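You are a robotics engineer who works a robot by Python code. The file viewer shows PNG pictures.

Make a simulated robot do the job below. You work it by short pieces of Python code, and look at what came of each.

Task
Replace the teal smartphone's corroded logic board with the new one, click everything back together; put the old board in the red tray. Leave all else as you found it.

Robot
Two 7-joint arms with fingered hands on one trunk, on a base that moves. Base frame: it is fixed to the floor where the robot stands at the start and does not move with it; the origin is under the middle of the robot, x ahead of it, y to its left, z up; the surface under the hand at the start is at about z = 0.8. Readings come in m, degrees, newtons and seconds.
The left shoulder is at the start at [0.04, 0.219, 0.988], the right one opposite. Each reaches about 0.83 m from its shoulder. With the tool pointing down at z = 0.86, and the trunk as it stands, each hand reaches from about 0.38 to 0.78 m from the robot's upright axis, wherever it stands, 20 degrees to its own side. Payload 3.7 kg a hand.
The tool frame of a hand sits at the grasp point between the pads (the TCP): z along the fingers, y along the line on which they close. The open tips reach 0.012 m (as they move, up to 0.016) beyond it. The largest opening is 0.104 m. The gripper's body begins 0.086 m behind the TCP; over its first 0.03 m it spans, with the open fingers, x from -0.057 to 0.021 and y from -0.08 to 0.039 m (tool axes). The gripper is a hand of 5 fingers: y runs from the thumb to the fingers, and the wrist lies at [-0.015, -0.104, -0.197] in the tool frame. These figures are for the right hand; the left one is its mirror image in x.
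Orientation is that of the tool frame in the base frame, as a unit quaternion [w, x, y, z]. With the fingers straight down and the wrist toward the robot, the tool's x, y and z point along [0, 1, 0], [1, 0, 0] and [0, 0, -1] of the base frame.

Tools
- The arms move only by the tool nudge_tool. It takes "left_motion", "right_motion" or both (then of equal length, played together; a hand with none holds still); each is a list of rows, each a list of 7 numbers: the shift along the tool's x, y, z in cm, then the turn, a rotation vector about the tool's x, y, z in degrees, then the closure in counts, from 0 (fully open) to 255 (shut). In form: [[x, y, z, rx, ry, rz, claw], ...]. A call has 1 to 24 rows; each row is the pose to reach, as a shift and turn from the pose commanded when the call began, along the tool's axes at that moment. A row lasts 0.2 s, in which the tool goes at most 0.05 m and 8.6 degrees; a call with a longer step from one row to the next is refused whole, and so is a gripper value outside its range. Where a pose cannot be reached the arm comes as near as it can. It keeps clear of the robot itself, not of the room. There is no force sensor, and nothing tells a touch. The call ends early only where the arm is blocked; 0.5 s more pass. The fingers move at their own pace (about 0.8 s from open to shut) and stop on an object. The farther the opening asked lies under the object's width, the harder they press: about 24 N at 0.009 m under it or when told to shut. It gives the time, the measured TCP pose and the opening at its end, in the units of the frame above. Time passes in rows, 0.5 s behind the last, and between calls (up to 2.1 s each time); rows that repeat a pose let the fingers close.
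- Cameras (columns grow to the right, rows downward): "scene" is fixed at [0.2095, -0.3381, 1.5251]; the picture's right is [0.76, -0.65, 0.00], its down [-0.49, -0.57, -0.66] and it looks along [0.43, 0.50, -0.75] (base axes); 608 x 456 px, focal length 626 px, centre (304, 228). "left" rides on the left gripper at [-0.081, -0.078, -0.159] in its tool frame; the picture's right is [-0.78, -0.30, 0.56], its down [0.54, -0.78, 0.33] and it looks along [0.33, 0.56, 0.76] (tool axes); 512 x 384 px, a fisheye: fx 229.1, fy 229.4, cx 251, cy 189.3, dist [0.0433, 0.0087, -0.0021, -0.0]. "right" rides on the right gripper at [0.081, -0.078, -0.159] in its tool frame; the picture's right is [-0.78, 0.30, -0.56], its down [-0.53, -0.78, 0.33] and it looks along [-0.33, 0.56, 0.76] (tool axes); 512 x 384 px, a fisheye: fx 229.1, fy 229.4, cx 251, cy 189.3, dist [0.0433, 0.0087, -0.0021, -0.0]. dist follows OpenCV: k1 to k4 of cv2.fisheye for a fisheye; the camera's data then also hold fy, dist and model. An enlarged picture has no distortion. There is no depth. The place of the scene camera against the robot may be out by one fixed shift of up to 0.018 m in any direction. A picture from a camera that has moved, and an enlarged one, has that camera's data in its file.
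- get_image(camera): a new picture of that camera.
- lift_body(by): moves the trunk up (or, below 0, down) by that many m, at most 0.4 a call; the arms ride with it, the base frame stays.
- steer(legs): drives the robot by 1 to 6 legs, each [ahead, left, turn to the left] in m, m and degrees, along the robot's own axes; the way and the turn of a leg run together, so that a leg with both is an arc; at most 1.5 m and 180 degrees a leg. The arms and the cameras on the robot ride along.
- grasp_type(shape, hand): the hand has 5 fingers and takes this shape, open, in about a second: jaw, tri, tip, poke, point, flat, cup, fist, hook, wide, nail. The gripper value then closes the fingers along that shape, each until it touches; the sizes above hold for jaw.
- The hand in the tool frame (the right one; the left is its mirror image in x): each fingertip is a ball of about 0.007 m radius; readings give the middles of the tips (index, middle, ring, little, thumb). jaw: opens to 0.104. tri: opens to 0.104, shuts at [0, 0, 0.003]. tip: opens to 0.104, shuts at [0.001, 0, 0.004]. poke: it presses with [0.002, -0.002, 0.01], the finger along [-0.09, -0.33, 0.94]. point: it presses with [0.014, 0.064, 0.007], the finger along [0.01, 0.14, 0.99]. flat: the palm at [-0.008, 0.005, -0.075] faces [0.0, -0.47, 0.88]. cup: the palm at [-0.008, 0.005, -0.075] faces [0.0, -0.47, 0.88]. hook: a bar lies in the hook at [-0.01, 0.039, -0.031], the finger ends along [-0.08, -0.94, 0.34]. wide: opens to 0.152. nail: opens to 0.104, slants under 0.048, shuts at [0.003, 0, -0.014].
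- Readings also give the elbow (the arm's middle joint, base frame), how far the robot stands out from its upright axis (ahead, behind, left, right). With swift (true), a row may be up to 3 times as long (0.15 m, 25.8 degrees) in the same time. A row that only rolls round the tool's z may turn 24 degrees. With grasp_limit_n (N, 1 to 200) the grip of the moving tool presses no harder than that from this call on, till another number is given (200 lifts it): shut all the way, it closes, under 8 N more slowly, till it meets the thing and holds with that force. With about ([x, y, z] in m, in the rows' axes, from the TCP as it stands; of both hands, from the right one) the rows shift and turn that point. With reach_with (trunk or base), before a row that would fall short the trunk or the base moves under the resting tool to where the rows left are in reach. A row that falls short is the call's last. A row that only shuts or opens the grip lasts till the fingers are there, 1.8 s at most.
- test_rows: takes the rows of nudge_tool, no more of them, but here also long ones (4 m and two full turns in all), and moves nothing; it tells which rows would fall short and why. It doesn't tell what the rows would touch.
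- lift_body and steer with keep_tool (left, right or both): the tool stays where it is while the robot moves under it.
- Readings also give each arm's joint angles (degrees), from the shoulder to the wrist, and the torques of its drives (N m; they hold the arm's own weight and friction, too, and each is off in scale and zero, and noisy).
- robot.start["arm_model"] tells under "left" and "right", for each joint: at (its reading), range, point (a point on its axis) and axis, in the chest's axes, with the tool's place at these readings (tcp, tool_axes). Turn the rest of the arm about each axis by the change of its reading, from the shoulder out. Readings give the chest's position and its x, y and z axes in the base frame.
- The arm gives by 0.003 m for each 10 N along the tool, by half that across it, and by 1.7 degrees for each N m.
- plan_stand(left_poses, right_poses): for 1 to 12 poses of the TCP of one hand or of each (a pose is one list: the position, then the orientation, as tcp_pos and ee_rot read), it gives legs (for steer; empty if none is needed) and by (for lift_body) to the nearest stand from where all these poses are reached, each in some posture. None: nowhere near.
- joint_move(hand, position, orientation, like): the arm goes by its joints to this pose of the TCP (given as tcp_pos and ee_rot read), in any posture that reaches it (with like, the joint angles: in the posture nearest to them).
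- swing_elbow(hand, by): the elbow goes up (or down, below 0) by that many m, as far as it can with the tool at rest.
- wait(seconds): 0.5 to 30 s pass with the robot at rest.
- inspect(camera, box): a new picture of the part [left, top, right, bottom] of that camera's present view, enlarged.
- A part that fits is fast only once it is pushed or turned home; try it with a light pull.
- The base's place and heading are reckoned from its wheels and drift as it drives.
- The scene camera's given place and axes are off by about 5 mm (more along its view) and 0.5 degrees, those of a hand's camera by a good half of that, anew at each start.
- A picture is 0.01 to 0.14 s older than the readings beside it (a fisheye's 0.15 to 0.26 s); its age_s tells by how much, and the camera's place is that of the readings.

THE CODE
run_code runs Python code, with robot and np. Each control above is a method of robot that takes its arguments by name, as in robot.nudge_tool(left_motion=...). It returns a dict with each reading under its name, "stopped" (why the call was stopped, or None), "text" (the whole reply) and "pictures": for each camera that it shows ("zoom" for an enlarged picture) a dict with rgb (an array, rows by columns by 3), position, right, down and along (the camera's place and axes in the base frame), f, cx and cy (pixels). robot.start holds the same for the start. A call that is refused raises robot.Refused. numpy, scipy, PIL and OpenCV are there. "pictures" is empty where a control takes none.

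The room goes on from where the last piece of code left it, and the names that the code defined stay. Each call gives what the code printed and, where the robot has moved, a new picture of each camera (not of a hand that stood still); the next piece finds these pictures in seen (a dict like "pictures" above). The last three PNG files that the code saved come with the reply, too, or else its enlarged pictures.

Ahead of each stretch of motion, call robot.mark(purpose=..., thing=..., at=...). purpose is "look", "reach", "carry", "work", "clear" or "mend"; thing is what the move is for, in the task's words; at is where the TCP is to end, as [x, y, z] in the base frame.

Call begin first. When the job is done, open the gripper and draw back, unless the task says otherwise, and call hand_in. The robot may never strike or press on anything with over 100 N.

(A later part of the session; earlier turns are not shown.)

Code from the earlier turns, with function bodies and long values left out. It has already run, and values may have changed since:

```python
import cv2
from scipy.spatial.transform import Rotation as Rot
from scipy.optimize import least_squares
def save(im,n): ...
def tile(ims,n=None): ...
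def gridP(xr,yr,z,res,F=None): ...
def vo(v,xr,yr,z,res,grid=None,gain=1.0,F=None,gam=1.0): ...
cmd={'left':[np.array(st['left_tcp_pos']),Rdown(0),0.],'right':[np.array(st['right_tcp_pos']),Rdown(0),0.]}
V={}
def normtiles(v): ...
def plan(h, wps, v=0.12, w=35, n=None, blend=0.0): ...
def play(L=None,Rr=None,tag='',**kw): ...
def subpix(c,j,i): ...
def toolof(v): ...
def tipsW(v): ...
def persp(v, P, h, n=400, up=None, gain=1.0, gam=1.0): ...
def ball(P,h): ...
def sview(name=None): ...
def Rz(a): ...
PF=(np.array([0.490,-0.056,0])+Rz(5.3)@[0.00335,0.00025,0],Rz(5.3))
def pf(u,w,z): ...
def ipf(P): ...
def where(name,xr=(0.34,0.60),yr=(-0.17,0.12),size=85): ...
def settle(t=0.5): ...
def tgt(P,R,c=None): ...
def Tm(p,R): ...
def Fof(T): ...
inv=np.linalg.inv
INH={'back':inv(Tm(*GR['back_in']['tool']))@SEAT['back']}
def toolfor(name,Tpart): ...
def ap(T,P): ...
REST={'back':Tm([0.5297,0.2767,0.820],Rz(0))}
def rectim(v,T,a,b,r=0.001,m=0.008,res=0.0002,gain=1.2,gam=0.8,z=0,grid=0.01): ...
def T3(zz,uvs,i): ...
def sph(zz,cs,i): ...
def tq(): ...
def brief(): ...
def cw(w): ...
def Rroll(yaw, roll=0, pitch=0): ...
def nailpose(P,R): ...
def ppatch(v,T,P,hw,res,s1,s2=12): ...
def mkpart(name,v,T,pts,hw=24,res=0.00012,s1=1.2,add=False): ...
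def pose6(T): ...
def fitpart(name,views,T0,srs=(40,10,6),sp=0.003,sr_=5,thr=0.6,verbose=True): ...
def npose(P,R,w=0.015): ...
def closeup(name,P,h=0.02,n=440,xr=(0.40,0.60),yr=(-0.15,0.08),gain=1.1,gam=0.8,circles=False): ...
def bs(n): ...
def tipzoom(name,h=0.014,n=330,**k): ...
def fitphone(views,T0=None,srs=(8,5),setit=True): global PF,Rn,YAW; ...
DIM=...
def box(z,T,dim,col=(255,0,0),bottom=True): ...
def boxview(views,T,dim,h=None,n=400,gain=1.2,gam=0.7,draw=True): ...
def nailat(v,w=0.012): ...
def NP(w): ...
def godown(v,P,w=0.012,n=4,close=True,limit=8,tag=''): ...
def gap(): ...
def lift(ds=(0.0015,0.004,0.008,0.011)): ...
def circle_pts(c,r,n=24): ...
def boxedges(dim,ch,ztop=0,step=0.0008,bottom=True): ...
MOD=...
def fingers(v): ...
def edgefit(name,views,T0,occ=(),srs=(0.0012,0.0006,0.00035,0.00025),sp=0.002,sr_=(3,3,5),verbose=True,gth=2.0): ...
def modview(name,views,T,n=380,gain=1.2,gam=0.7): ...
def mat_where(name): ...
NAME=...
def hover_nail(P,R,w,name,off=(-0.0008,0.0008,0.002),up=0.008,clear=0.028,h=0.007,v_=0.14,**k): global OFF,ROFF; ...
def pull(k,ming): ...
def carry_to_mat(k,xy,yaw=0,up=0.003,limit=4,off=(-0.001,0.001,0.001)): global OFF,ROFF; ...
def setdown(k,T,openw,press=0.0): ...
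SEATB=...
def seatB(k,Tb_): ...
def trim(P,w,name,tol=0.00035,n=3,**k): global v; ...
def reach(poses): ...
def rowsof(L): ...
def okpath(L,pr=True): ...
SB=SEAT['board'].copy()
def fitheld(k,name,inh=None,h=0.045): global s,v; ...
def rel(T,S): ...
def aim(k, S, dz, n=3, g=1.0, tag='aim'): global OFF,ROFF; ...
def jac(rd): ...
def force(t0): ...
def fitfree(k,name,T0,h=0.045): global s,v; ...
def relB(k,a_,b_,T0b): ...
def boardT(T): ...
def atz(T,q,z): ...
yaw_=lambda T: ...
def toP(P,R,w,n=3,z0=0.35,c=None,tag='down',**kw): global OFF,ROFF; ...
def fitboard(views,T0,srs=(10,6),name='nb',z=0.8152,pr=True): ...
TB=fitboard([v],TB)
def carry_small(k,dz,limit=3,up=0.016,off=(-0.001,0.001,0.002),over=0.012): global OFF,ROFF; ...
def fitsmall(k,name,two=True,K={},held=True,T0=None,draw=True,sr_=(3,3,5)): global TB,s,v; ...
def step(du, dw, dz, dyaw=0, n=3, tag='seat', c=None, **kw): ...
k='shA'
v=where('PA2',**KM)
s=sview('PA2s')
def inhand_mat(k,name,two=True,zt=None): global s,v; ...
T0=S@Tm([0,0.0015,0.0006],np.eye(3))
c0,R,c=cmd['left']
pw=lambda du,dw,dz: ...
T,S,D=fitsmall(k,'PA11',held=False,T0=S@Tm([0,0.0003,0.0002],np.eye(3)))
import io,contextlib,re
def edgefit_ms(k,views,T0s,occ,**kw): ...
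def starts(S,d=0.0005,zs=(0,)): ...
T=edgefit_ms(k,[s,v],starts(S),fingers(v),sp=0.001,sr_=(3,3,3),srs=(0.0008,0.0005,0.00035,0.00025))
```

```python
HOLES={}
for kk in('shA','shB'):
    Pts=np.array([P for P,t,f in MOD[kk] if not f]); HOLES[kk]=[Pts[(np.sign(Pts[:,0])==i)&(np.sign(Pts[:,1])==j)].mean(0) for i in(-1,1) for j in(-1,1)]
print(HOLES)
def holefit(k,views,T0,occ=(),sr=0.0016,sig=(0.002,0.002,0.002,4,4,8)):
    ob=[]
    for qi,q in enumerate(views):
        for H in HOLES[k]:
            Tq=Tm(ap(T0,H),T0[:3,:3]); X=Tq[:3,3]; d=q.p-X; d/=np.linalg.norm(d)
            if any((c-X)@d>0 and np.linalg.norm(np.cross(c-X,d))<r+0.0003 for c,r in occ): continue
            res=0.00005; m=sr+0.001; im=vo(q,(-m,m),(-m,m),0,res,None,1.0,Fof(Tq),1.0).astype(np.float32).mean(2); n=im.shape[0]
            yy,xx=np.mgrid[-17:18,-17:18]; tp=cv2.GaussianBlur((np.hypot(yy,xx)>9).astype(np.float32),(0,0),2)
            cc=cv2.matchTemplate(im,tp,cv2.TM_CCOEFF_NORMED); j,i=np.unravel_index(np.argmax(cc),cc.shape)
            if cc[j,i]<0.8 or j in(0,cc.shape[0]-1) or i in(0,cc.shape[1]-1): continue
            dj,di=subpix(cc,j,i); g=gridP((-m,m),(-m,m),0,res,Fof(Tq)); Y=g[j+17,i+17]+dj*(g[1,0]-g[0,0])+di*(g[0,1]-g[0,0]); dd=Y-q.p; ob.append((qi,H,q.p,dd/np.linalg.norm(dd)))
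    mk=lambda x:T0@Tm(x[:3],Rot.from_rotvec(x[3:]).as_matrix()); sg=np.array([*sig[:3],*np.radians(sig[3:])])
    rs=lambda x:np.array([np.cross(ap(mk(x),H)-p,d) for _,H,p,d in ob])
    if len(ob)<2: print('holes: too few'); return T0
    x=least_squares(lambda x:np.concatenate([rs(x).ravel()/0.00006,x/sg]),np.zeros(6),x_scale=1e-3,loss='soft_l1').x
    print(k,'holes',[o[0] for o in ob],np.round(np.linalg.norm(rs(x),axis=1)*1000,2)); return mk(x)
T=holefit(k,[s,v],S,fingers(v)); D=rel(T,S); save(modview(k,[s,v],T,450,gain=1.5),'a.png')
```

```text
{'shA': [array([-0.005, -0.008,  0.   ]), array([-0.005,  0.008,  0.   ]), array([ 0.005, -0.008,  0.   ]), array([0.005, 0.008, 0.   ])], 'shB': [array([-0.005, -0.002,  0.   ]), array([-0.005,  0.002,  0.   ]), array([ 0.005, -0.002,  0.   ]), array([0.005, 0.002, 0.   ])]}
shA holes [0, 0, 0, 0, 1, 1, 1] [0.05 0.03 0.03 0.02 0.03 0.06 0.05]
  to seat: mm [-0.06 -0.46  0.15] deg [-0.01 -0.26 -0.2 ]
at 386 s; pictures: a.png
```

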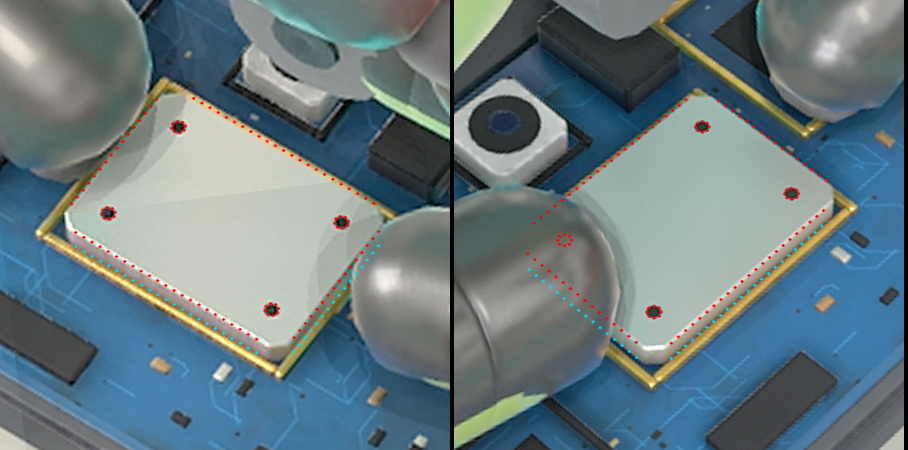

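```python
k='shB'; Rg=Rroll(-1.0,-1.0,0); Pg=ap(REST[k],np.array([-0.0012,0,0])); Pg[2]=0.8131+0.0007; print(Pg,ipf(Pg))
robot.mark(purpose='reach',thing=NAME[k],at=list(npose(Pg,Rg,0.011)))
c0,R,c=cmd['left']; OFF=np.array([0.0,0.0008,0.0018]); ROFF=np.array([0.1,0.0,-0.1])
L=[(c0+PF[1]@np.array([0,0.0012,0.001]),R,c)]; cm=cmd['left']; cmd['left']=list(L[0])
L+=plan('left',[(c0+[0,0.001,0.012],None,None),tgt(npose(Pg+[0,0,0.02],Rg,0.011),Rg,cw(0.0115)),tgt(npose(Pg+[0,0,0.006],Rg,0.011),Rg)],v=0.12,w=40,blend=0.15); cmd['left']=cm
if okpath(L): play(L,None,'to shB')
settle(); brief(); KM=dict(xr=(0.35,0.56),yr=(-0.16,0.10))
v=where('PB1',**KM); print('nail err',(nailat(v,0.011)-Pg)*1000); v.cover(ball(Pg,0.02),50); normtiles(v); s=sview('PB1s'); s.cover(ball(Pg,0.02),60); s.cover(ball(TB[:3,3],0.045),60); normtiles(s)
T=atz(holefit(k,[v],REST[k],fingers(v)),v,0.8153); print(pose6(T)); save(modview(k,[s,v],T,450,gain=1.3),'a.png')
save(rectim(s,boardT(TB),0.0433,0.0633,res=0.0001,m=0.006,gain=1.3,z=0.001),'b.png')
```

```text
[ 0.438  -0.0208  0.8138] [-0.051   0.0462  0.8138]
16 every row is in reach left fingertips at the last pose, as now bent (base frame): [[0.456, -0.019, 0.826], [0.433, -0.007, 0.86], 
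left t 390.0 tcp [ 0.436  -0.017   0.8132] err mm [-2.2  0.9  2.4] rot err [0.19 0.11 0.01] w 0.0126 stopped None
  z 0.8131 cmd 0.8108 idx [-0.0034  0.0133 -0.0149] th [-0.0012 -0.0141 -0.0147] tq [12.41  2.3   6.71 -1.7  -0.6  -0.08 -0.03]
loc left {'mat': (13, [-0.02, -0.09]), 'holder': (34, [0.12, -0.03]), 'table': (77, [-0.03, 0.03])} med 0.139
PB1 tool [ 0.436  -0.0162  0.8131] phone frame mm [-52.47  50.93 813.06] true-cmd mm [-2.18  1.63  2.26] deg [ 0.28  0.23 -0.18] true-read [-0.06  0.97 -0.04]
nail err [-2.1528  0.812   6.4495]
shB holes [0, 0, 0] [0. 0. 0.]
uwz [-50.51  47.37 815.3 ]  base [ 0.4384 -0.0196  0.8153]  rot(deg; base) [ 0.    0.   80.05]
at 390 s; pictures: scene, left, a.png, b.png
```

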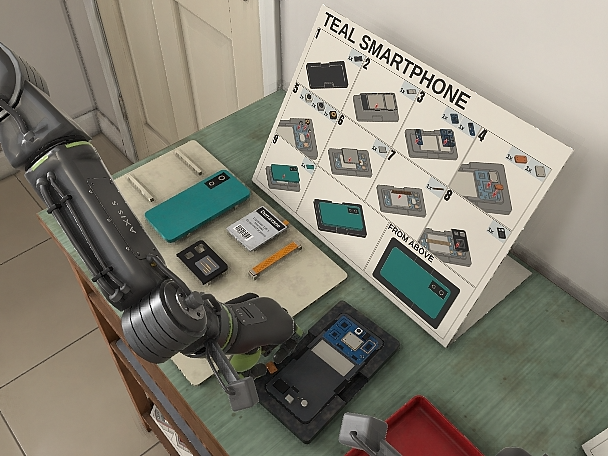

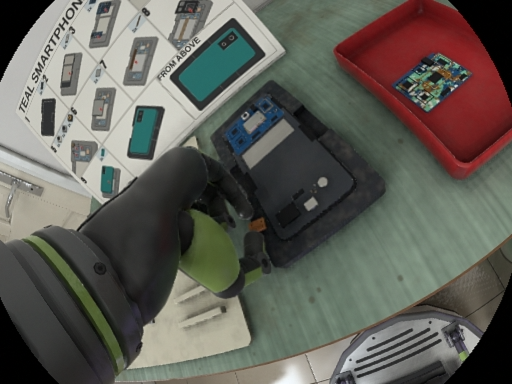

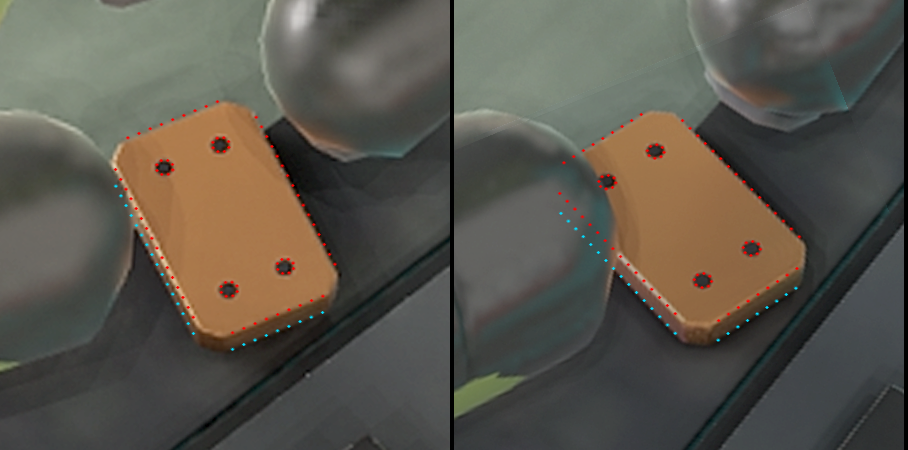

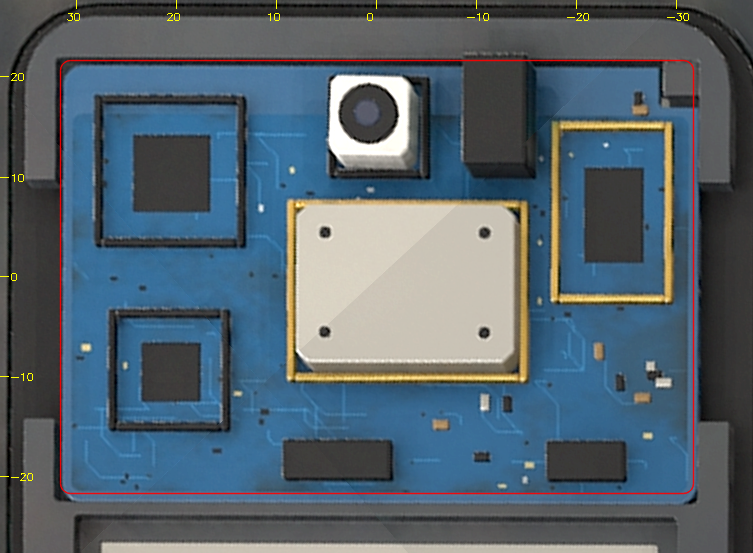

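```python
REST[k]=T; Pg=ap(REST[k],np.array([-0.0012,0,0])); Pg[2]=0.8131+0.0007
toP(Pg,Rg,0.011,z0=0.2); settle(); brief()
v=where('PB2',**KM); print('nail err',(nailat(v,0.011)-Pg)*1000); v.cover(ball(Pg,0.02),50); normtiles(v); s=sview('PB2s'); s.cover(ball(Pg,0.02),60); normtiles(s)
T=holefit(k,[s,v],REST[k],fingers(v)); print(pose6(T)); save(modview(k,[s,v],T,450,gain=1.3),'a.png')
```

```text
left t 391.4 tcp [ 0.4391 -0.0176  0.8043] err mm [-1.4  1.1 -0. ] rot err [ 0.12  0.1  -0.15] w 0.0126 stopped None
  z 0.8043 cmd 0.8043 idx [-0.0034  0.0133 -0.0149] th [-0.0014 -0.0131 -0.0151] tq [12.73  0.79  7.01 -1.87 -0.62 -0.12 -0.07]
loc left {'mat': (12, [-0.02, -0.06]), 'holder': (29, [0.16, -0.02]), 'table': (76, [-0.02, 0.02])} med 0.149
PB2 tool [ 0.4395 -0.0173  0.8064] phone frame mm [-49.16  49.53 806.42] true-cmd mm [-1.05  1.39  2.08] deg [ 0.21  0.14 -0.26] true-read [0.37 0.42 2.12]
nail err [ 1.1141 -0.2384 -0.1768]
shB holes [0, 0, 0, 0, 1, 1, 1] [0.03 0.02 0.01 0.03 0.02 0.02 0.04]
uwz [-50.76  47.15 815.8 ]  base [ 0.4381 -0.0198  0.8158]  rot(deg; base) [ 0.45 -0.2  79.79]
at 392 s; pictures: scene, left, a.png
```

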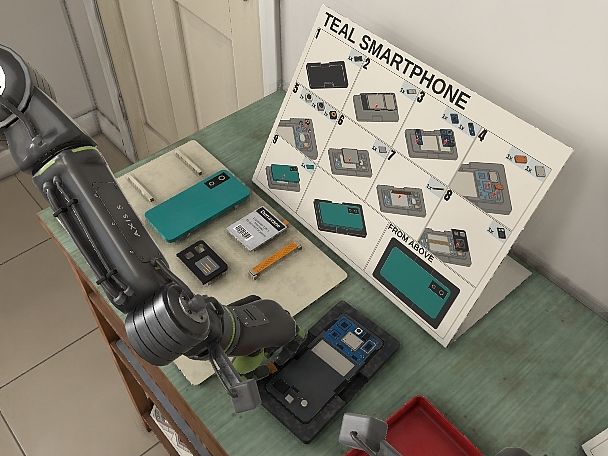

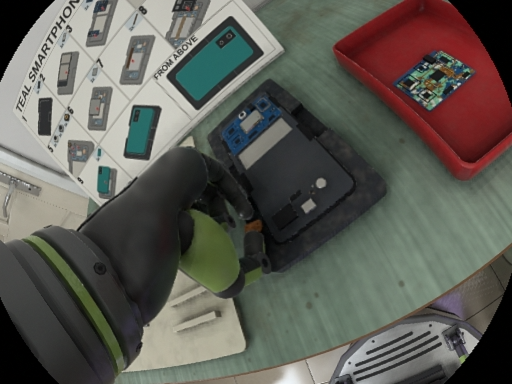

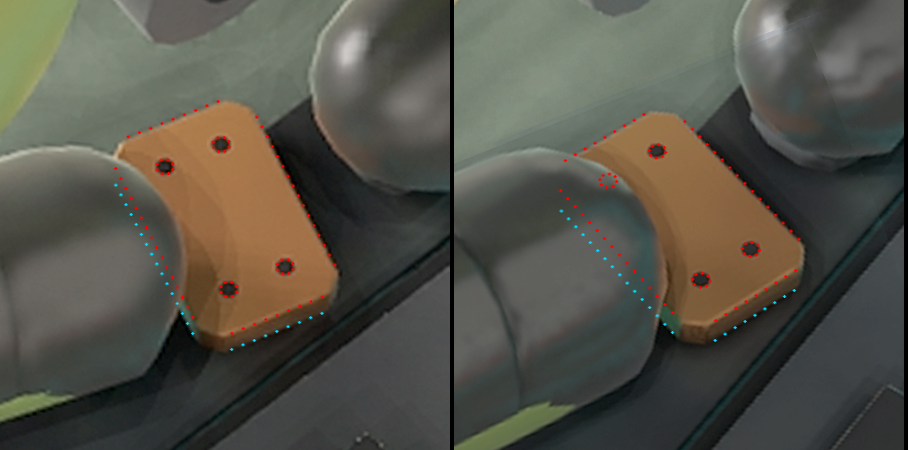

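```python
c0,R,c=cmd['left']; e=c0+[-0.0005,0,0.0]
play([(e,R,c),(e,R,255)],None,'pinch shB',grasp_limit_n=3); settle(); brief(); print('gap',gap())
v=where('PB3',**KM); v.cover(ball(Pg,0.02),50); normtiles(v); s=sview('PB3s'); s.cover(ball(Pg,0.02),60); normtiles(s)
T0=REST[k]@Tm([0,-0.0006,0],Rz(7)); T=atz(holefit(k,[s,v],T0,fingers(v)),v,0.8153); print(pose6(T)); INH[k]=inv(Tm(*toolof(v)))@T; q=ap(inv(T),nailat(v,0.01))*1000; print('nail in part',q)
save(modview(k,[s,v],T,450,gain=1.3),'a.png')
```

```text
left t 393.1 tcp [ 0.4389 -0.0177  0.8055] err mm [-1.1  1.   1.2] rot err [ 0.12  0.1  -0.15] w 0.0057 stopped None
  z 0.8055 cmd 0.8043 idx [-0.0044  0.0086 -0.013 ] th [-0.0031 -0.012  -0.0152] tq [12.4   1.58  6.49 -1.65 -0.53 -0.17 -0.08]
gap 0.0206
loc left {'mat': (12, [-0.01, -0.03]), 'holder': (30, [0.09, -0.07]), 'table': (77, [-0.02, 0.02])} med 0.132
PB3 tool [ 0.4388 -0.0169  0.8066] phone frame mm [-49.83  49.97 806.6 ] true-cmd mm [-1.26  1.76  2.26] deg [ 0.22  0.11 -0.28] true-read [-0.14  0.9   1.1 ]
holes: too few
uwz [-49.93  47.2  815.3 ]  base [ 0.4389 -0.0197  0.8153]  rot(deg; base) [ 0.    0.   87.05]
nail in part [-1.0074  0.349  -1.499 ]
at 394 s; pictures: scene, left, a.png
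```

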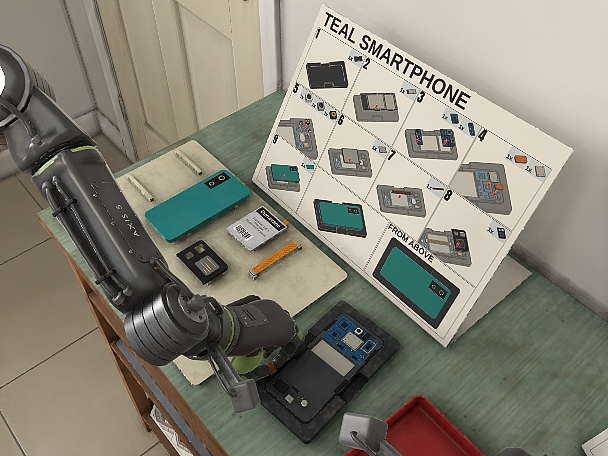

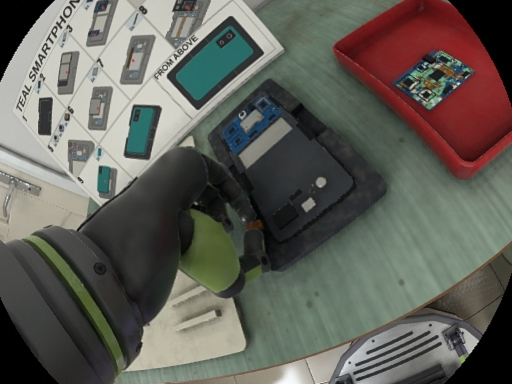

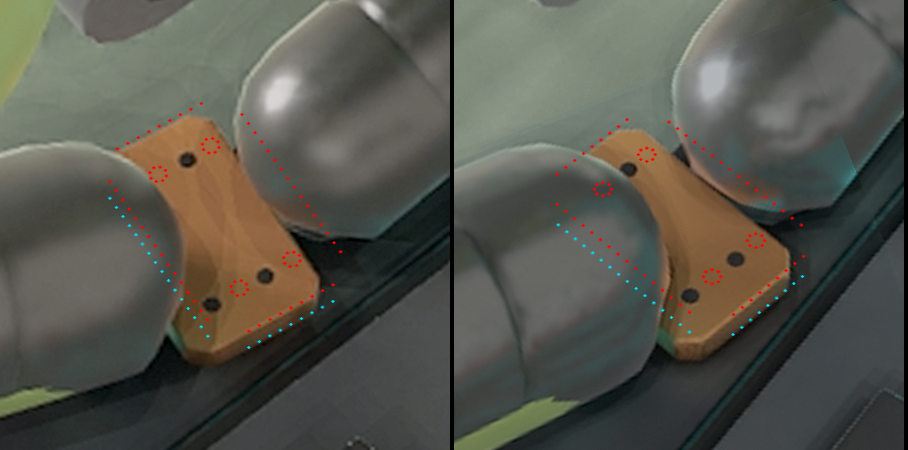

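```python
T0=T@Tm([0,0.002,0],np.eye(3)); T=atz(holefit(k,[s,v],T0,fingers(v)),v,0.8153); print(pose6(T)); INH[k]=inv(Tm(*toolof(v)))@T; q=ap(inv(T),nailat(v,0.01))*1000; print('nail in part',q)
save(modview(k,[s,v],T,450,gain=1.3),'b.png')
def fitsh(k,name,held=True,T0=None,sr=0.0016):
    global v,s,TB
    v=where(name,(0.40,0.61),(-0.16,0.08))
    if T0 is None: T0=Tm(*toolof(v))@INH[k]
    v.cover(ball(T0[:3,3],0.015),50); normtiles(v); s=sview(name+'s'); s.cover(ball(TB[:3,3],0.045),60); normtiles(s)
    TB=fitboard([v,s],TB); S=seatB(k,boardT(TB))
    T=holefit(k,[s,v],T0,fingers(v),sr=sr)
    if held: INH[k]=inv(Tm(*toolof(v)))@T
    print('  nail in part',np.round(ap(inv(T),nailat(v,DIM[k][1]))*1000,2),'nail above board',round((nailat(v,DIM[k][1])[2]-0.8154)*1000,2))
    D=rel(T,S); save(modview(k,[s,v],T,450,gain=1.5),'a.png'); return T,S,D
if -3<q[0]<1 and q[2]<-1.2:
    S=seatB(k,boardT(TB)); p,R=toolfor(k,S); print('hand yaw at seat',np.degrees(np.arctan2(R[1,1],R[0,1])))
    carry_small(k,0.0035,off=(-0.0013,0.0018,0.0023),up=0.014,over=0.012); T,S,D=fitsh(k,'PB4')
```

```text
shB holes [0, 0, 0, 1] [0.02 0.01 0.   0.02]
uwz [-51.79  47.4  815.3 ]  base [ 0.4371 -0.0197  0.8153]  rot(deg; base) [ 0.    0.   85.41]
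nail in part [-0.87   -1.5406 -1.499 ]
hand yaw at seat -80.0183228428879
17 every row is in reach left fingertips at the last pose, as now bent (base frame): [[0.554, -0.089, 0.824], [0.563, -0.074, 0.864],
left t 397.4 tcp [ 0.554  -0.0795  0.8105] err mm [-2.8  2.   0.4] rot err [-0.1   0.02  0.13] w 0.0058 stopped None
gap 0.0206
loc left {'mat': (27, [-0.06, 0.04]), 'holder': (35, [0.05, -0.09]), 'table': (81, [0.0, 0.01])} med 0.117
PB4 tool [ 0.5551 -0.0796  0.8107] phone frame mm [ 59.24 -24.61 810.72] true-cmd mm [-1.75  1.98  0.62] deg [0.01 0.09 0.1 ] true-read [ 1.1  -0.15  0.42]
board [49.82 -0.25] 6.53 [(18, [-0.02, -0.07]), (18, [0.03, 0.02])] med 0.13
shB holes [0, 0, 0, 1, 1] [0.05 0.05 0.   0.05 0.04]
  nail in part [-0.57 -1.83 -1.99] nail above board 2.53
  to seat: mm [-0.77  0.54  2.28] deg [-1.26 -0.59  0.21]
at 398 s; pictures: scene, left, b.png, a.png
```

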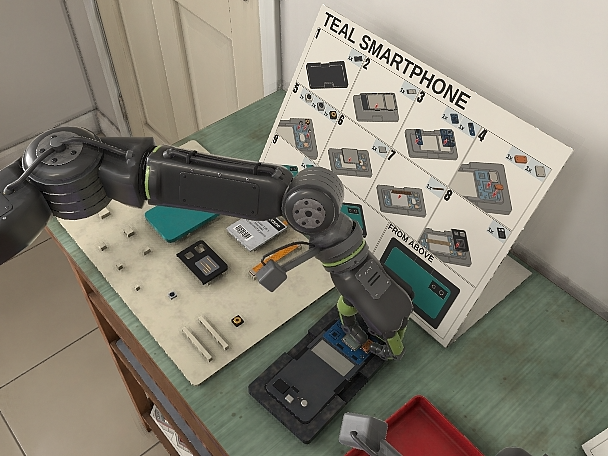

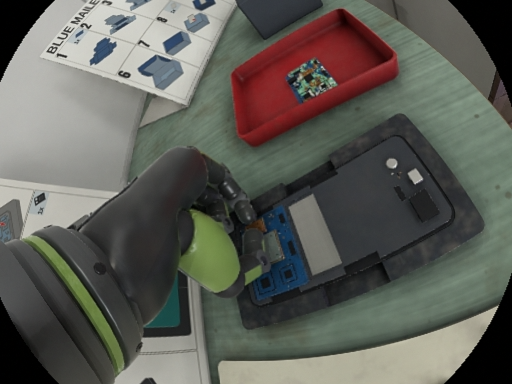

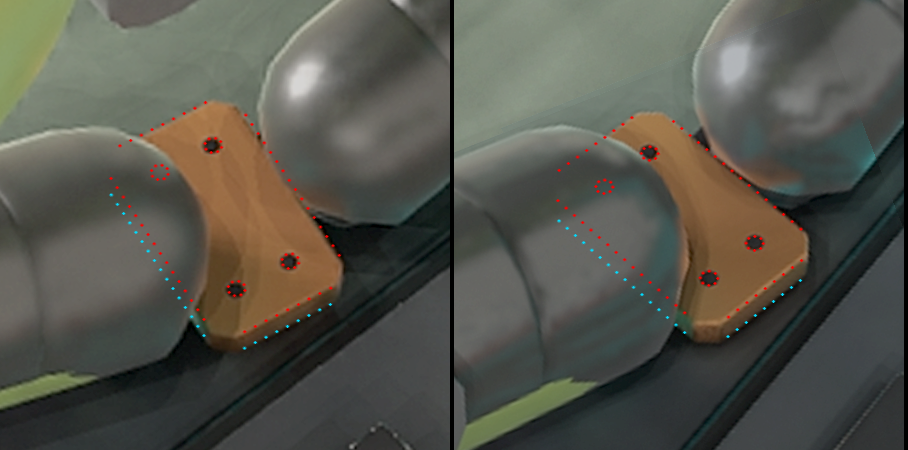

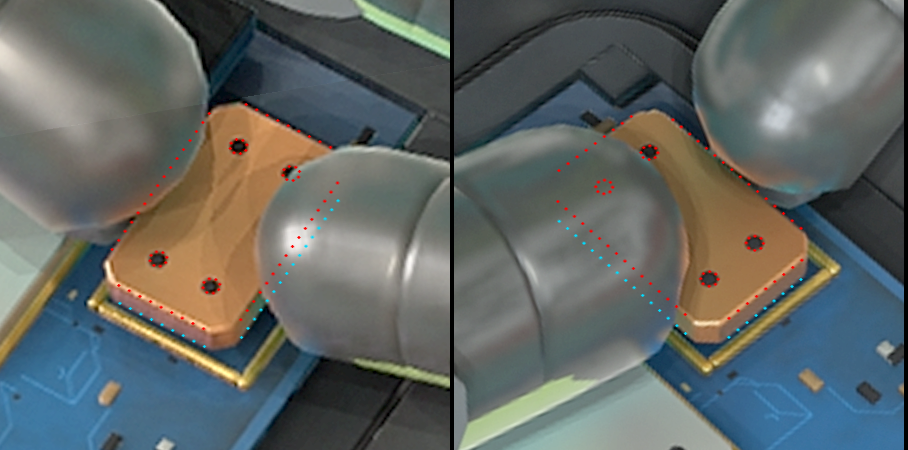

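```python
S2=S@Tm([0,0,0],Rot.from_euler('x',4.5,degrees=True).as_matrix())
aim(k,S2,0.0018,n=4); settle(); print('gap',gap())
T,S,D=fitsh(k,'PB5')
```

```text
left t 399.1 tcp [ 0.5568 -0.0795  0.8105] err mm [-0.7  1.6  1. ] rot err [ 0.1   0.11 -0.15] w 0.0058 stopped None
gap 0.0206
loc left {'mat': (37, [-0.05, -0.01]), 'holder': (37, [0.01, -0.09]), 'table': (87, [0.01, 0.01])} med 0.132
PB5 tool [ 0.5573 -0.0792  0.8118] phone frame mm [ 61.45 -24.49 811.83] true-cmd mm [-0.18  1.88  2.37] deg [ 0.09  0.07 -0.19] true-read [0.38 0.7  1.13]
board [50.04 -0.22] 6.68 [(18, [-0.01, -0.08]), (21, [0.02, 0.02])] med 0.12
shB holes [0, 0, 0, 0, 1, 1] [0.04 0.03 0.   0.   0.03 0.04]
  nail in part [-0.64 -1.76 -1.88] nail above board 3.63
  to seat: mm [ 1.32 -0.38  3.44] deg [ 4.11 -0.3  -0.46]
at 400 s; pictures: scene, left, a.png
```

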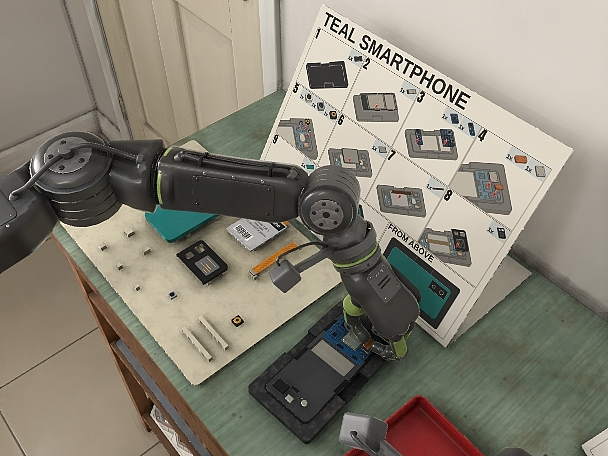

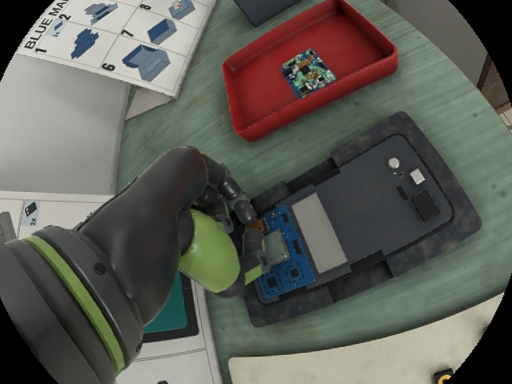

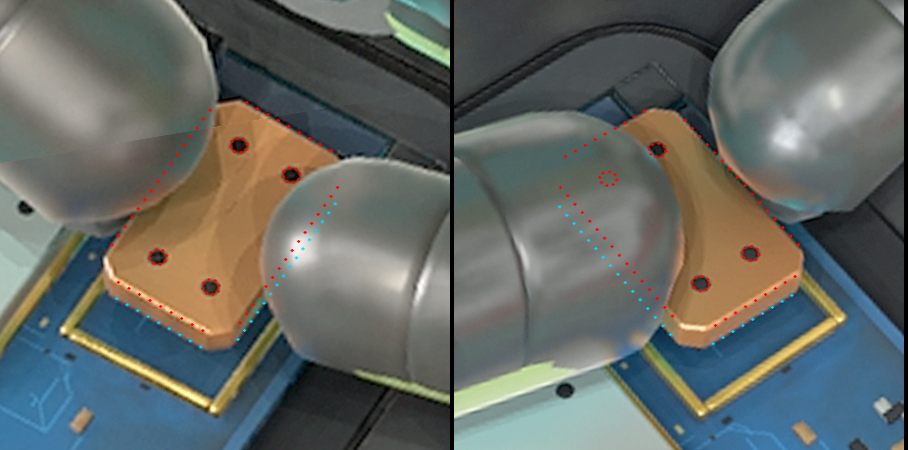

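```python
step(-0.95,0.35,-1.7,dyaw=0.3,n=3); settle(); print('gap',gap())
T,S,D=fitsh(k,'PB6')
```

```text
left t 400.4 tcp [ 0.5565 -0.0794  0.8098] err mm [0.  1.4 2. ] rot err [0.1  0.2  0.14] w 0.0058 stopped None
gap 0.0206
loc left {'mat': (37, [-0.02, 0.01]), 'holder': (36, [0.03, -0.1]), 'table': (87, [-0.0, 0.01])} med 0.125
PB6 tool [ 0.5559 -0.0783  0.8106] phone frame mm [ 60.23 -23.42 810.61] true-cmd mm [-0.53  2.56  2.85] deg [0.12 0.11 0.02] true-read [-0.55  1.24  0.81]
board [50.05 -0.23] 6.66 [(18, [-0.02, -0.01]), (19, [0.03, 0.01])] med 0.11
shB holes [0, 0, 0, 0, 1, 1] [0.04 0.05 0.   0.   0.04 0.05]
  nail in part [-0.6  -1.77 -1.97] nail above board 2.41
  to seat: mm [0.07 0.7  2.31] deg [ 4.15 -0.13 -0.01]
at 401 s; pictures: scene, a.png
```

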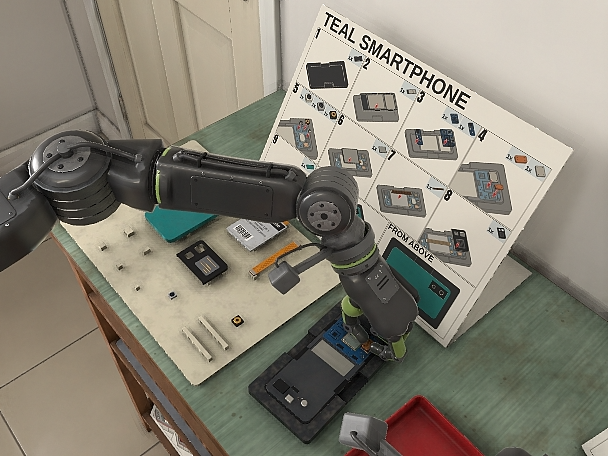

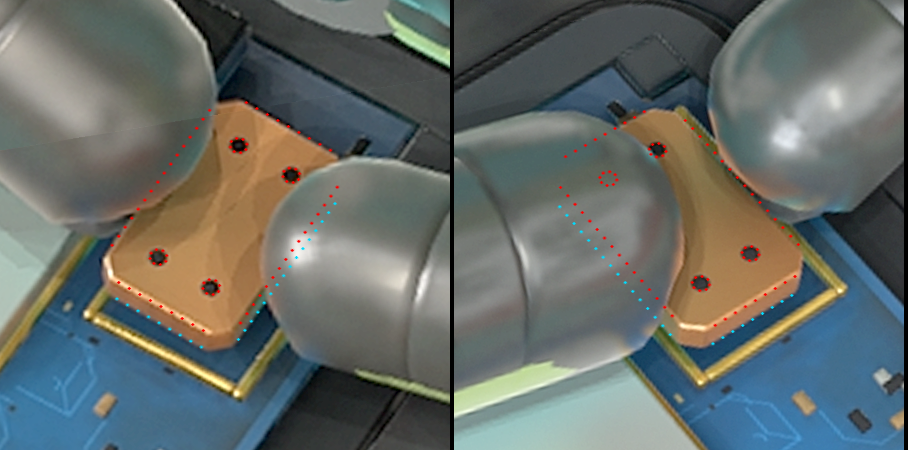

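```python
step(0.0,-0.7,-0.5,n=2,grasp_limit_n=2); settle(); print('gap',gap())
T,S,D=fitsh(k,'PB7')
```

```text
left t 401.3 tcp [ 0.5553 -0.0799  0.8092] err mm [-1.2  1.6  1.9] rot err [0.1  0.2  0.14] w 0.0058 stopped None
gap 0.0208
loc left {'mat': (37, [-0.0, -0.02]), 'holder': (35, [0.05, -0.09]), 'table': (87, [0.01, 0.02])} med 0.131
PB7 tool [ 0.5553 -0.0794  0.8103] phone frame mm [ 59.5  -24.49 810.32] true-cmd mm [-1.2   2.1   3.07] deg [ 0.12  0.12 -0.02] true-read [0.14 0.49 1.22]
board [50.34 -0.06] 6.7 [(18, [0.16, 0.14]), (18, [-0.15, -0.17])] med 0.26
shB holes [0, 0, 0, 1, 1, 1] [0.05 0.02 0.05 0.03 0.02 0.04]
  nail in part [-0.58 -2.05 -2.23] nail above board 2.13
  to seat: mm [-0.96 -0.32  2.32] deg [ 4.62 -0.82 -1.7 ]
at 402 s; pictures: scene, a.png
```

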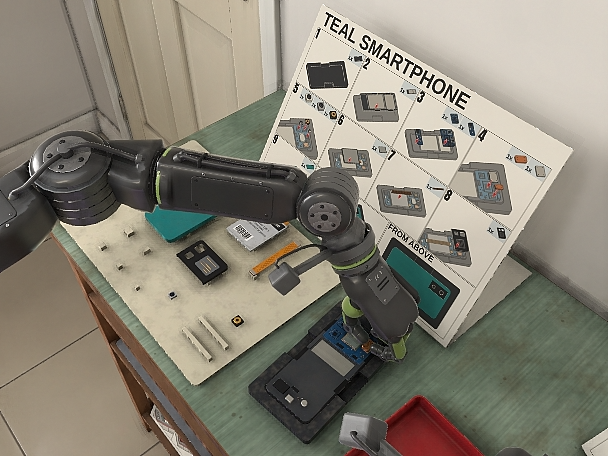

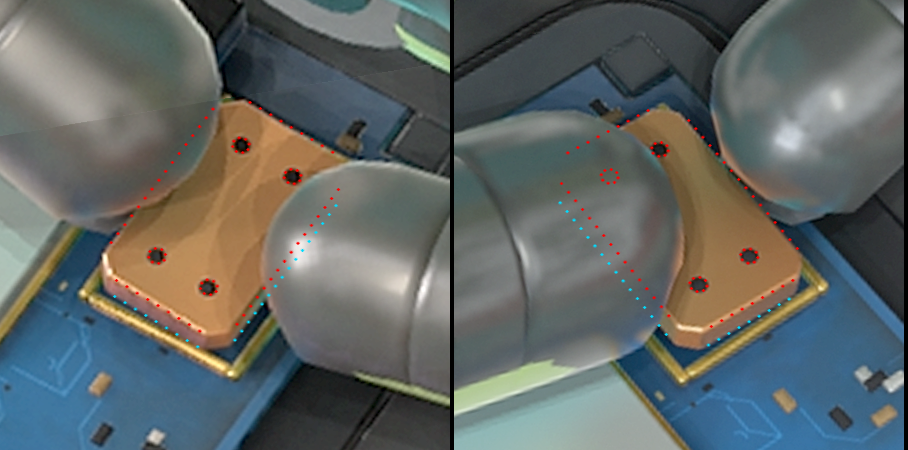

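```python
Tb6=fitpart('nb',[s,v],TB); rel(Tb6,SB); tw=tipsW(v); print('thumb ball in board',ap(inv(boardT(TB)),tw[4])*1000,'index',ap(inv(boardT(TB)),tw[0])*1000)
for nm in('PB4','PB5','PB6'): print(nm,ap(inv(boardT(TB)),tipsW(V[nm])[4])*1000)
TA_=holefit('shA',[s,v],seatB('shA',boardT(TB)),fingers(v)); rel(TA_,seatB('shA',boardT(TB)))
save(tile([persp(q,ap(boardT(TB),np.array([0.006,-0.012,0.003])),0.022,520,gain=1.5,gam=0.7)['rgb'] for q in(s,v)]),'a.png')
```

```text
nb fit n [(19, 22), (15, 22)] med 0.145 delta mm/deg [-0.27 -0.08  0.38] [ 0.13  1.31 -0.03] 
   uwz [ 50.08  -0.14 815.58]  base [ 0.5434 -0.0562  0.8156]  rot(deg; base) [0.05 1.32 6.68]
  to seat: mm [ 0.03 -0.14  0.38] deg [0.12 1.31 0.61]
thumb ball in board [  6.6463 -13.8658  10.3619] index [  5.3033 -34.7101   8.5952]
PB4 [  4.8274 -12.5313  10.2606]
PB5 [  7.2776 -13.987   12.5641]
PB6 [  5.9815 -12.9429  11.3539]
shA holes [0, 0, 0, 1, 1] [0.09 0.06 0.02 0.08 0.18]
  to seat: mm [-0.24 -0.47  0.54] deg [ 0.05 -0.18 -0.58]
at 402 s; pictures: a.png
```

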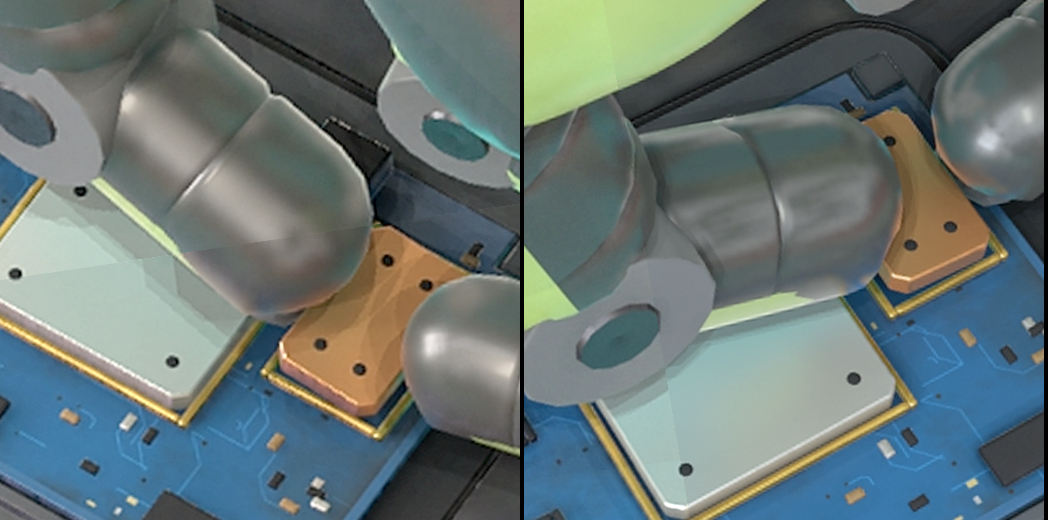

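```python
c0,R,c=cmd['left']; pw=lambda du,dw,dz:c0+PF[1]@np.array([du,dw,dz])/1000
play([(pw(0.2,0,1.0),R,255),(pw(0.5,0,1.1),Rz(0.5)@R,255)],None,'seat'); settle(); print('gap',gap())
T,S,D=fitsh(k,'PB8')
```

```text
left t 402.8 tcp [ 0.5552 -0.08    0.8091] err mm [-1.8  1.5  0.7] rot err [0.1  0.18 0.09] w 0.0049 stopped None
gap 0.0208
loc left {'mat': (39, [-0.0, -0.03]), 'holder': (35, [0.03, -0.1]), 'table': (86, [-0.0, 0.02])} med 0.132
PB8 tool [ 0.5554 -0.0795  0.8104] phone frame mm [ 59.5  -24.61 810.37] true-cmd mm [-1.69  1.93  2.02] deg [0.19 0.16 0.03] true-read [0.15 0.47 1.27]
board [50.41 -0.09] 6.55 [(18, [-0.01, -0.02]), (18, [0.03, 0.01])] med 0.12
shB holes [0, 0, 0, 0, 1, 1, 1] [0.04 0.04 0.04 0.03 0.05 0.06 0.07]
  nail in part [-0.64 -2.04 -1.78] nail above board 2.17
  to seat: mm [-0.94 -0.23  1.75] deg [-0.61 -1.39 -0.71]
at 403 s; pictures: scene, a.png
```

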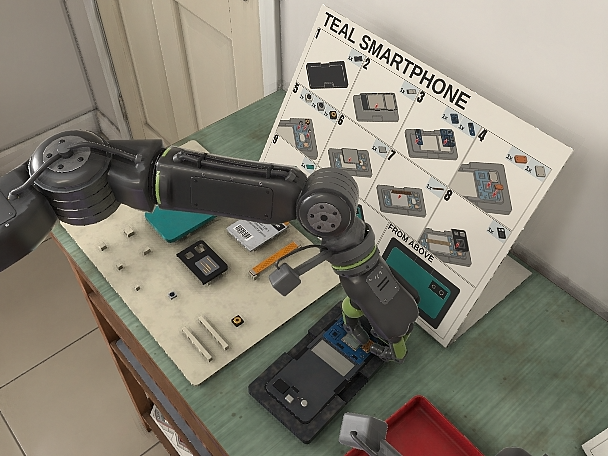

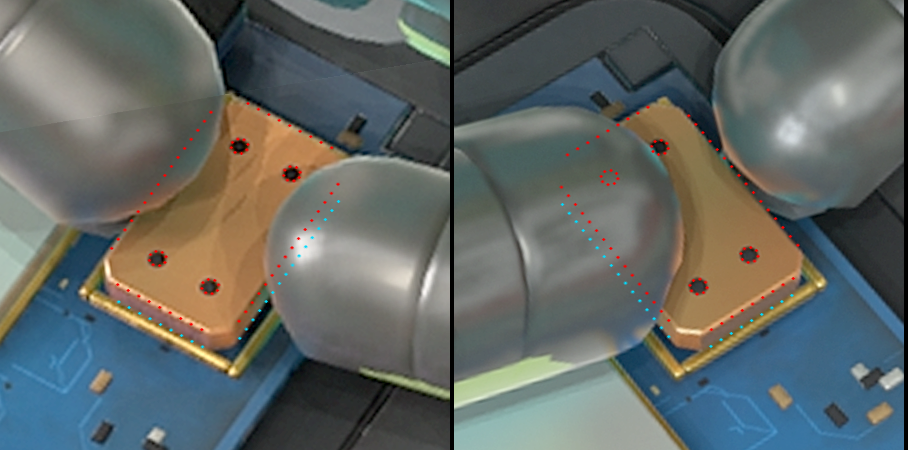

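```python
step(0.9,0.15,0.5,dyaw=0.4,n=2); settle(); print('gap',gap())
T,S,D=fitsh(k,'PB9')
```

```text
left t 403.9 tcp [ 0.5571 -0.0799  0.8105] err mm [-0.8  1.3  1.6] rot err [ 0.1   0.18 -0.31] w 0.005 stopped None
gap 0.021
loc left {'mat': (39, [-0.03, -0.0]), 'holder': (35, [0.02, -0.07]), 'table': (85, [0.01, 0.01])} med 0.124
PB9 tool [ 0.5564 -0.0802  0.8113] phone frame mm [ 60.46 -25.35 811.31] true-cmd mm [-1.53  1.04  2.45] deg [ 0.19  0.15 -0.35] true-read [-0.81 -0.16  0.61]
board [51.54 -0.35] 6.68 [(11, [-0.04, 0.05]), (1, [0.21, -0.54])] med 0.22
shB holes [0, 0, 0, 0, 1, 1] [0.02 0.01 0.04 0.02 0.05 0.05]
  nail in part [-0.43 -1.87 -1.93] nail above board 3.11
  to seat: mm [-1.45 -0.82  2.77] deg [-2.12 -0.67  2.21]
at 405 s; pictures: scene, a.png
```

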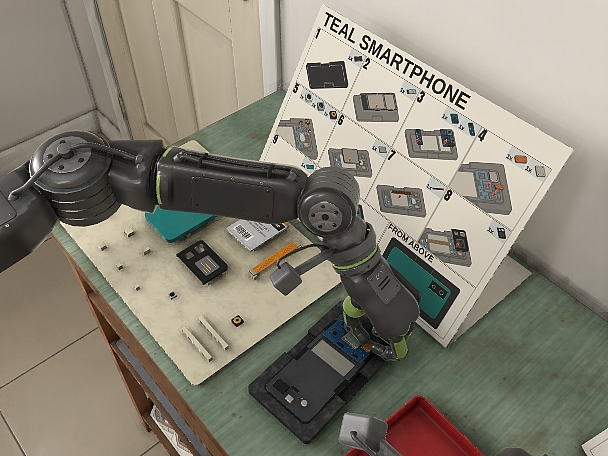

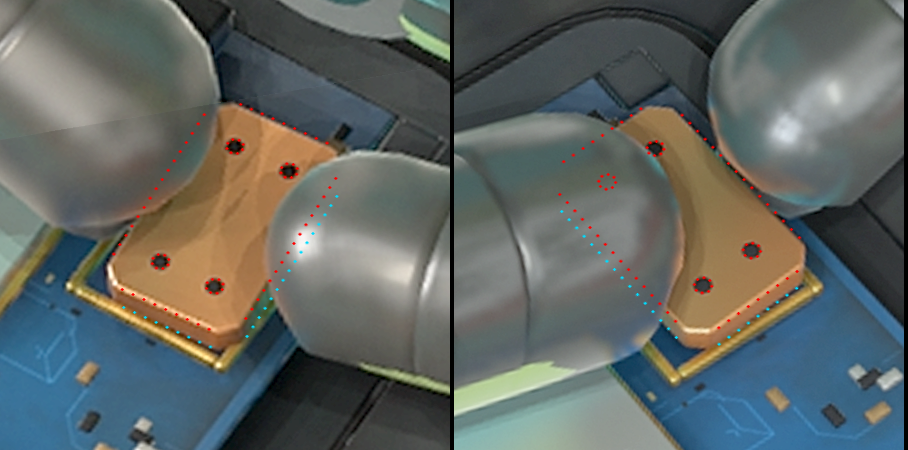

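```python
Tb6=fitpart('nb',[s,v],Tb6); rel(Tb6,SB); tw=tipsW(v); print('thumb ball in board',ap(inv(Tb6),tw[4])*1000,'index',ap(inv(Tb6),tw[0])*1000); fitphone([s,v],setit=False)
S6=Tb6@Tm([*SEATB[k],DIM[k][2]+0.0002],np.eye(3)); rel(T,S6)
save(tile([persp(q,ap(boardT(TB),np.array([0.0,-0.002,0.003])),0.036,560,gain=1.5,gam=0.7)['rgb'] for q in(s,v)]),'a.png')
```

```text
nb fit n [(20, 22), (18, 22)] med 0.126 delta mm/deg [ 0.34 -0.1   1.38] [-0.2   3.87 -0.16] 
   uwz [ 50.45  -0.24 816.95]  base [ 0.5438 -0.0562  0.817 ]  rot(deg; base) [-0.37  5.18  6.52]
  to seat: mm [ 0.4  -0.24  1.75] deg [-0.1   5.19  0.46]
thumb ball in board [  4.8565 -14.4659   9.7968] index [  5.6199 -35.4355   8.5071]
phone moved mm [ 0.07 -0.04] deg 0.04 per view [(12, [-0.03, -0.04]), (25, [0.03, 0.04])] med 0.14
  to seat: mm [-0.63 -0.92  1.56] deg [-2.15 -5.86  2.27]
at 405 s; pictures: a.png
```

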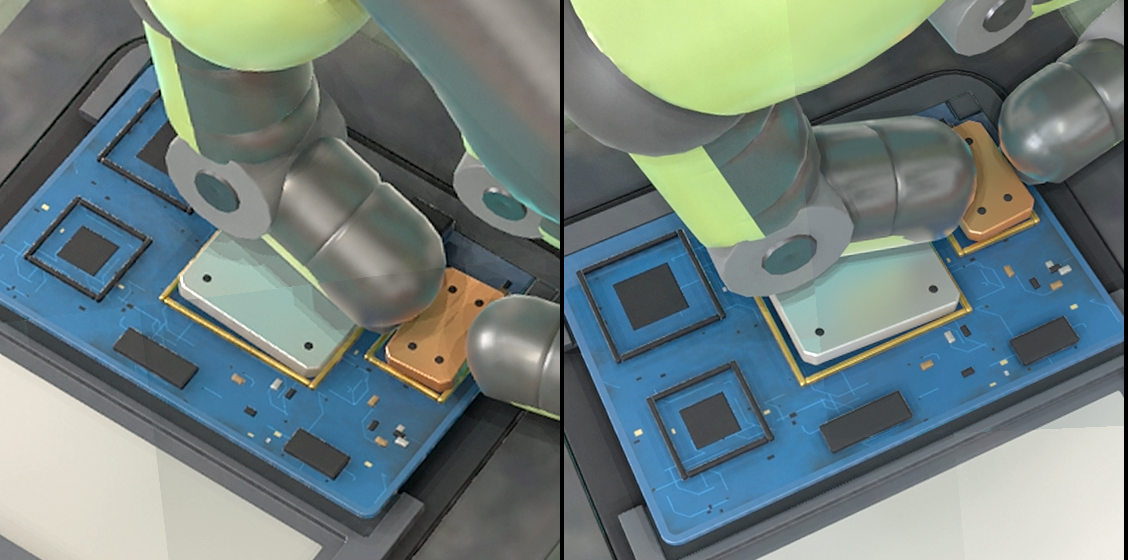

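```python
c0,R,c=cmd['left']; pw=lambda du,dw,dz:c0+PF[1]@np.array([du,dw,dz])/1000; R1=Rz(-2.0)@R; sh=R@NP(0.012)-R1@NP(0.012)
play([(pw(-0.3,0.2,0.5),R,255),(pw(-0.2,0.8,0.9)+sh*0.5,Rz(-1)@R,255),(pw(0,0.9,0.7)+sh,R1,255)],None,'seat'); settle(); print('gap',gap())
TB=Tm(pf(0.0504,-0.0002,0.8152),Rz(6.5)); T,S,D=fitsh(k,'PB10'); Tb6=fitpart('nb',[s,v],TB); rel(Tb6,SB); print('thumb ball in board',ap(inv(Tb6),tipsW(v)[4])*1000)
```

```text
left t 405.4 tcp [ 0.5567 -0.0795  0.8113] err mm [-1.2  0.9  1.7] rot err [ 0.21  0.26 -0.14] w 0.005 stopped None
gap 0.021
loc left {'mat': (39, [-0.01, 0.01]), 'holder': (36, [0.03, -0.07]), 'table': (85, [0.0, 0.01])} med 0.126
PB10 tool [ 0.5562 -0.0792  0.8112] phone frame mm [ 60.4  -24.37 811.2 ] true-cmd mm [-1.65  1.22  1.65] deg [ 0.28  0.23 -0.15] true-read [-0.48  0.31  0.  ]
board [51.15  0.29] 6.6 [(12, [0.02, 0.46]), (18, [-0.07, -0.24])] med 0.37
shB holes [0, 0, 0, 0, 1, 1, 1] [0.05 0.03 0.06 0.04 0.06 0.08 0.08]
  nail in part [-0.34 -1.62 -1.85] nail above board 3.01
  to seat: mm [-1.2  -0.62  2.6 ] deg [-2.36 -0.59  2.61]
nb fit n [(21, 22), (16, 21)] med 0.113 delta mm/deg [-0.66 -0.37  0.89] [-0.05  3.17 -0.08] 
   uwz [ 50.49  -0.08 816.09]  base [ 0.5438 -0.0561  0.8161]  rot(deg; base) [-0.23  3.16  6.52]
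  to seat: mm [ 0.44 -0.08  0.89] deg [-0.06  3.17  0.46]
thumb ball in board [  5.4078 -13.5484  10.4255]
at 406 s; pictures: scene, a.png
```

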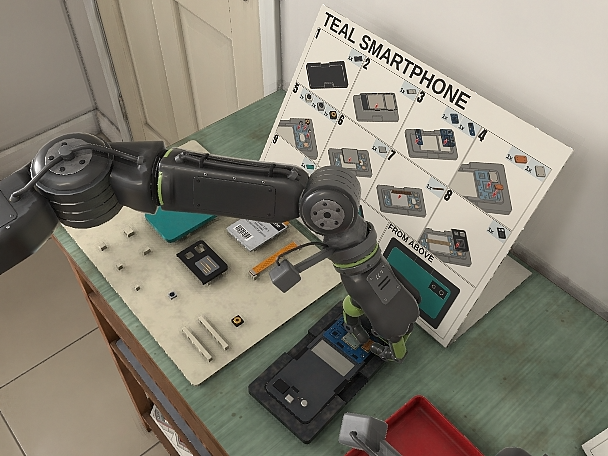

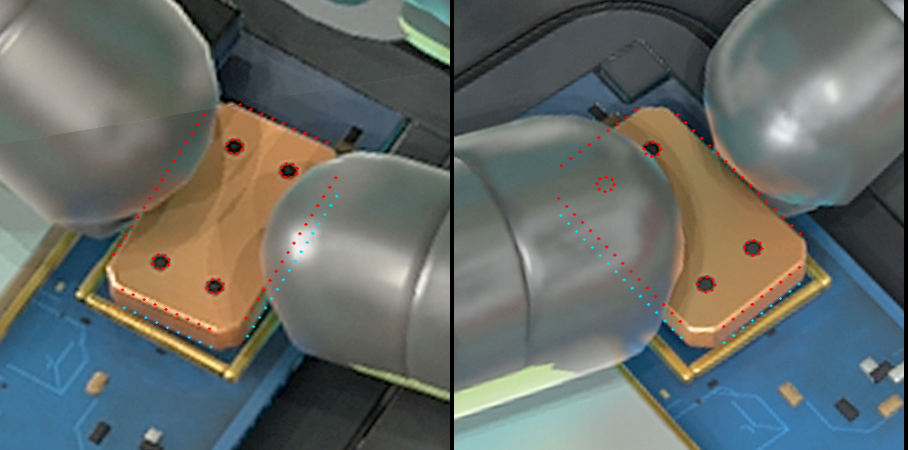

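```python
step(0,0.2,1.2,n=2); settle(); print('gap',gap())
TB=Tm(pf(0.0504,-0.0001,0.8152),Rz(6.5)); T,S,D=fitsh(k,'PB11'); Tb6=fitpart('nb',[s,v],TB); rel(Tb6,SB); print('thumb ball in board',ap(inv(Tb6),tipsW(v)[4])*1000)
```

```text
left t 406.7 tcp [ 0.5575 -0.0789  0.8131] err mm [-0.3  1.3  2.3] rot err [ 0.22  0.14 -0.03] w 0.0049 stopped None
gap 0.0206
loc left {'mat': (42, [-0.03, 0.02]), 'holder': (36, [0.02, -0.11]), 'table': (88, [0.01, 0.03])} med 0.146
PB11 tool [ 0.5571 -0.0781  0.8132] phone frame mm [ 61.4  -23.37 813.19] true-cmd mm [-0.73  2.13  2.44] deg [ 0.27  0.22 -0.14] true-read [-0.09 -0.19  0.19]
board [50.12  0.15] 6.6 [(20, [-0.02, -0.06]), (21, [0.01, 0.0])] med 0.14
shB holes [0, 0, 0, 0, 1, 1, 1] [0.09 0.05 0.06 0.04 0.08 0.12 0.13]
  nail in part [-0.62 -2.02 -1.71] nail above board 5.0
  to seat: mm [1.28 0.86 4.45] deg [-2.21 -1.32 -2.7 ]
nb fit n [(22, 23), (20, 22)] med 0.12 delta mm/deg [ 0.01  0.   -0.07] [-0.11  0.28 -0.04] 
   uwz [ 50.13   0.15 815.13]  base [ 0.5434 -0.0559  0.8151]  rot(deg; base) [-0.13  0.27  6.56]
  to seat: mm [ 0.08  0.15 -0.07] deg [-0.11  0.28  0.5 ]
thumb ball in board [  9.2867 -13.0879  12.6364]
at 407 s; pictures: scene, a.png
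```

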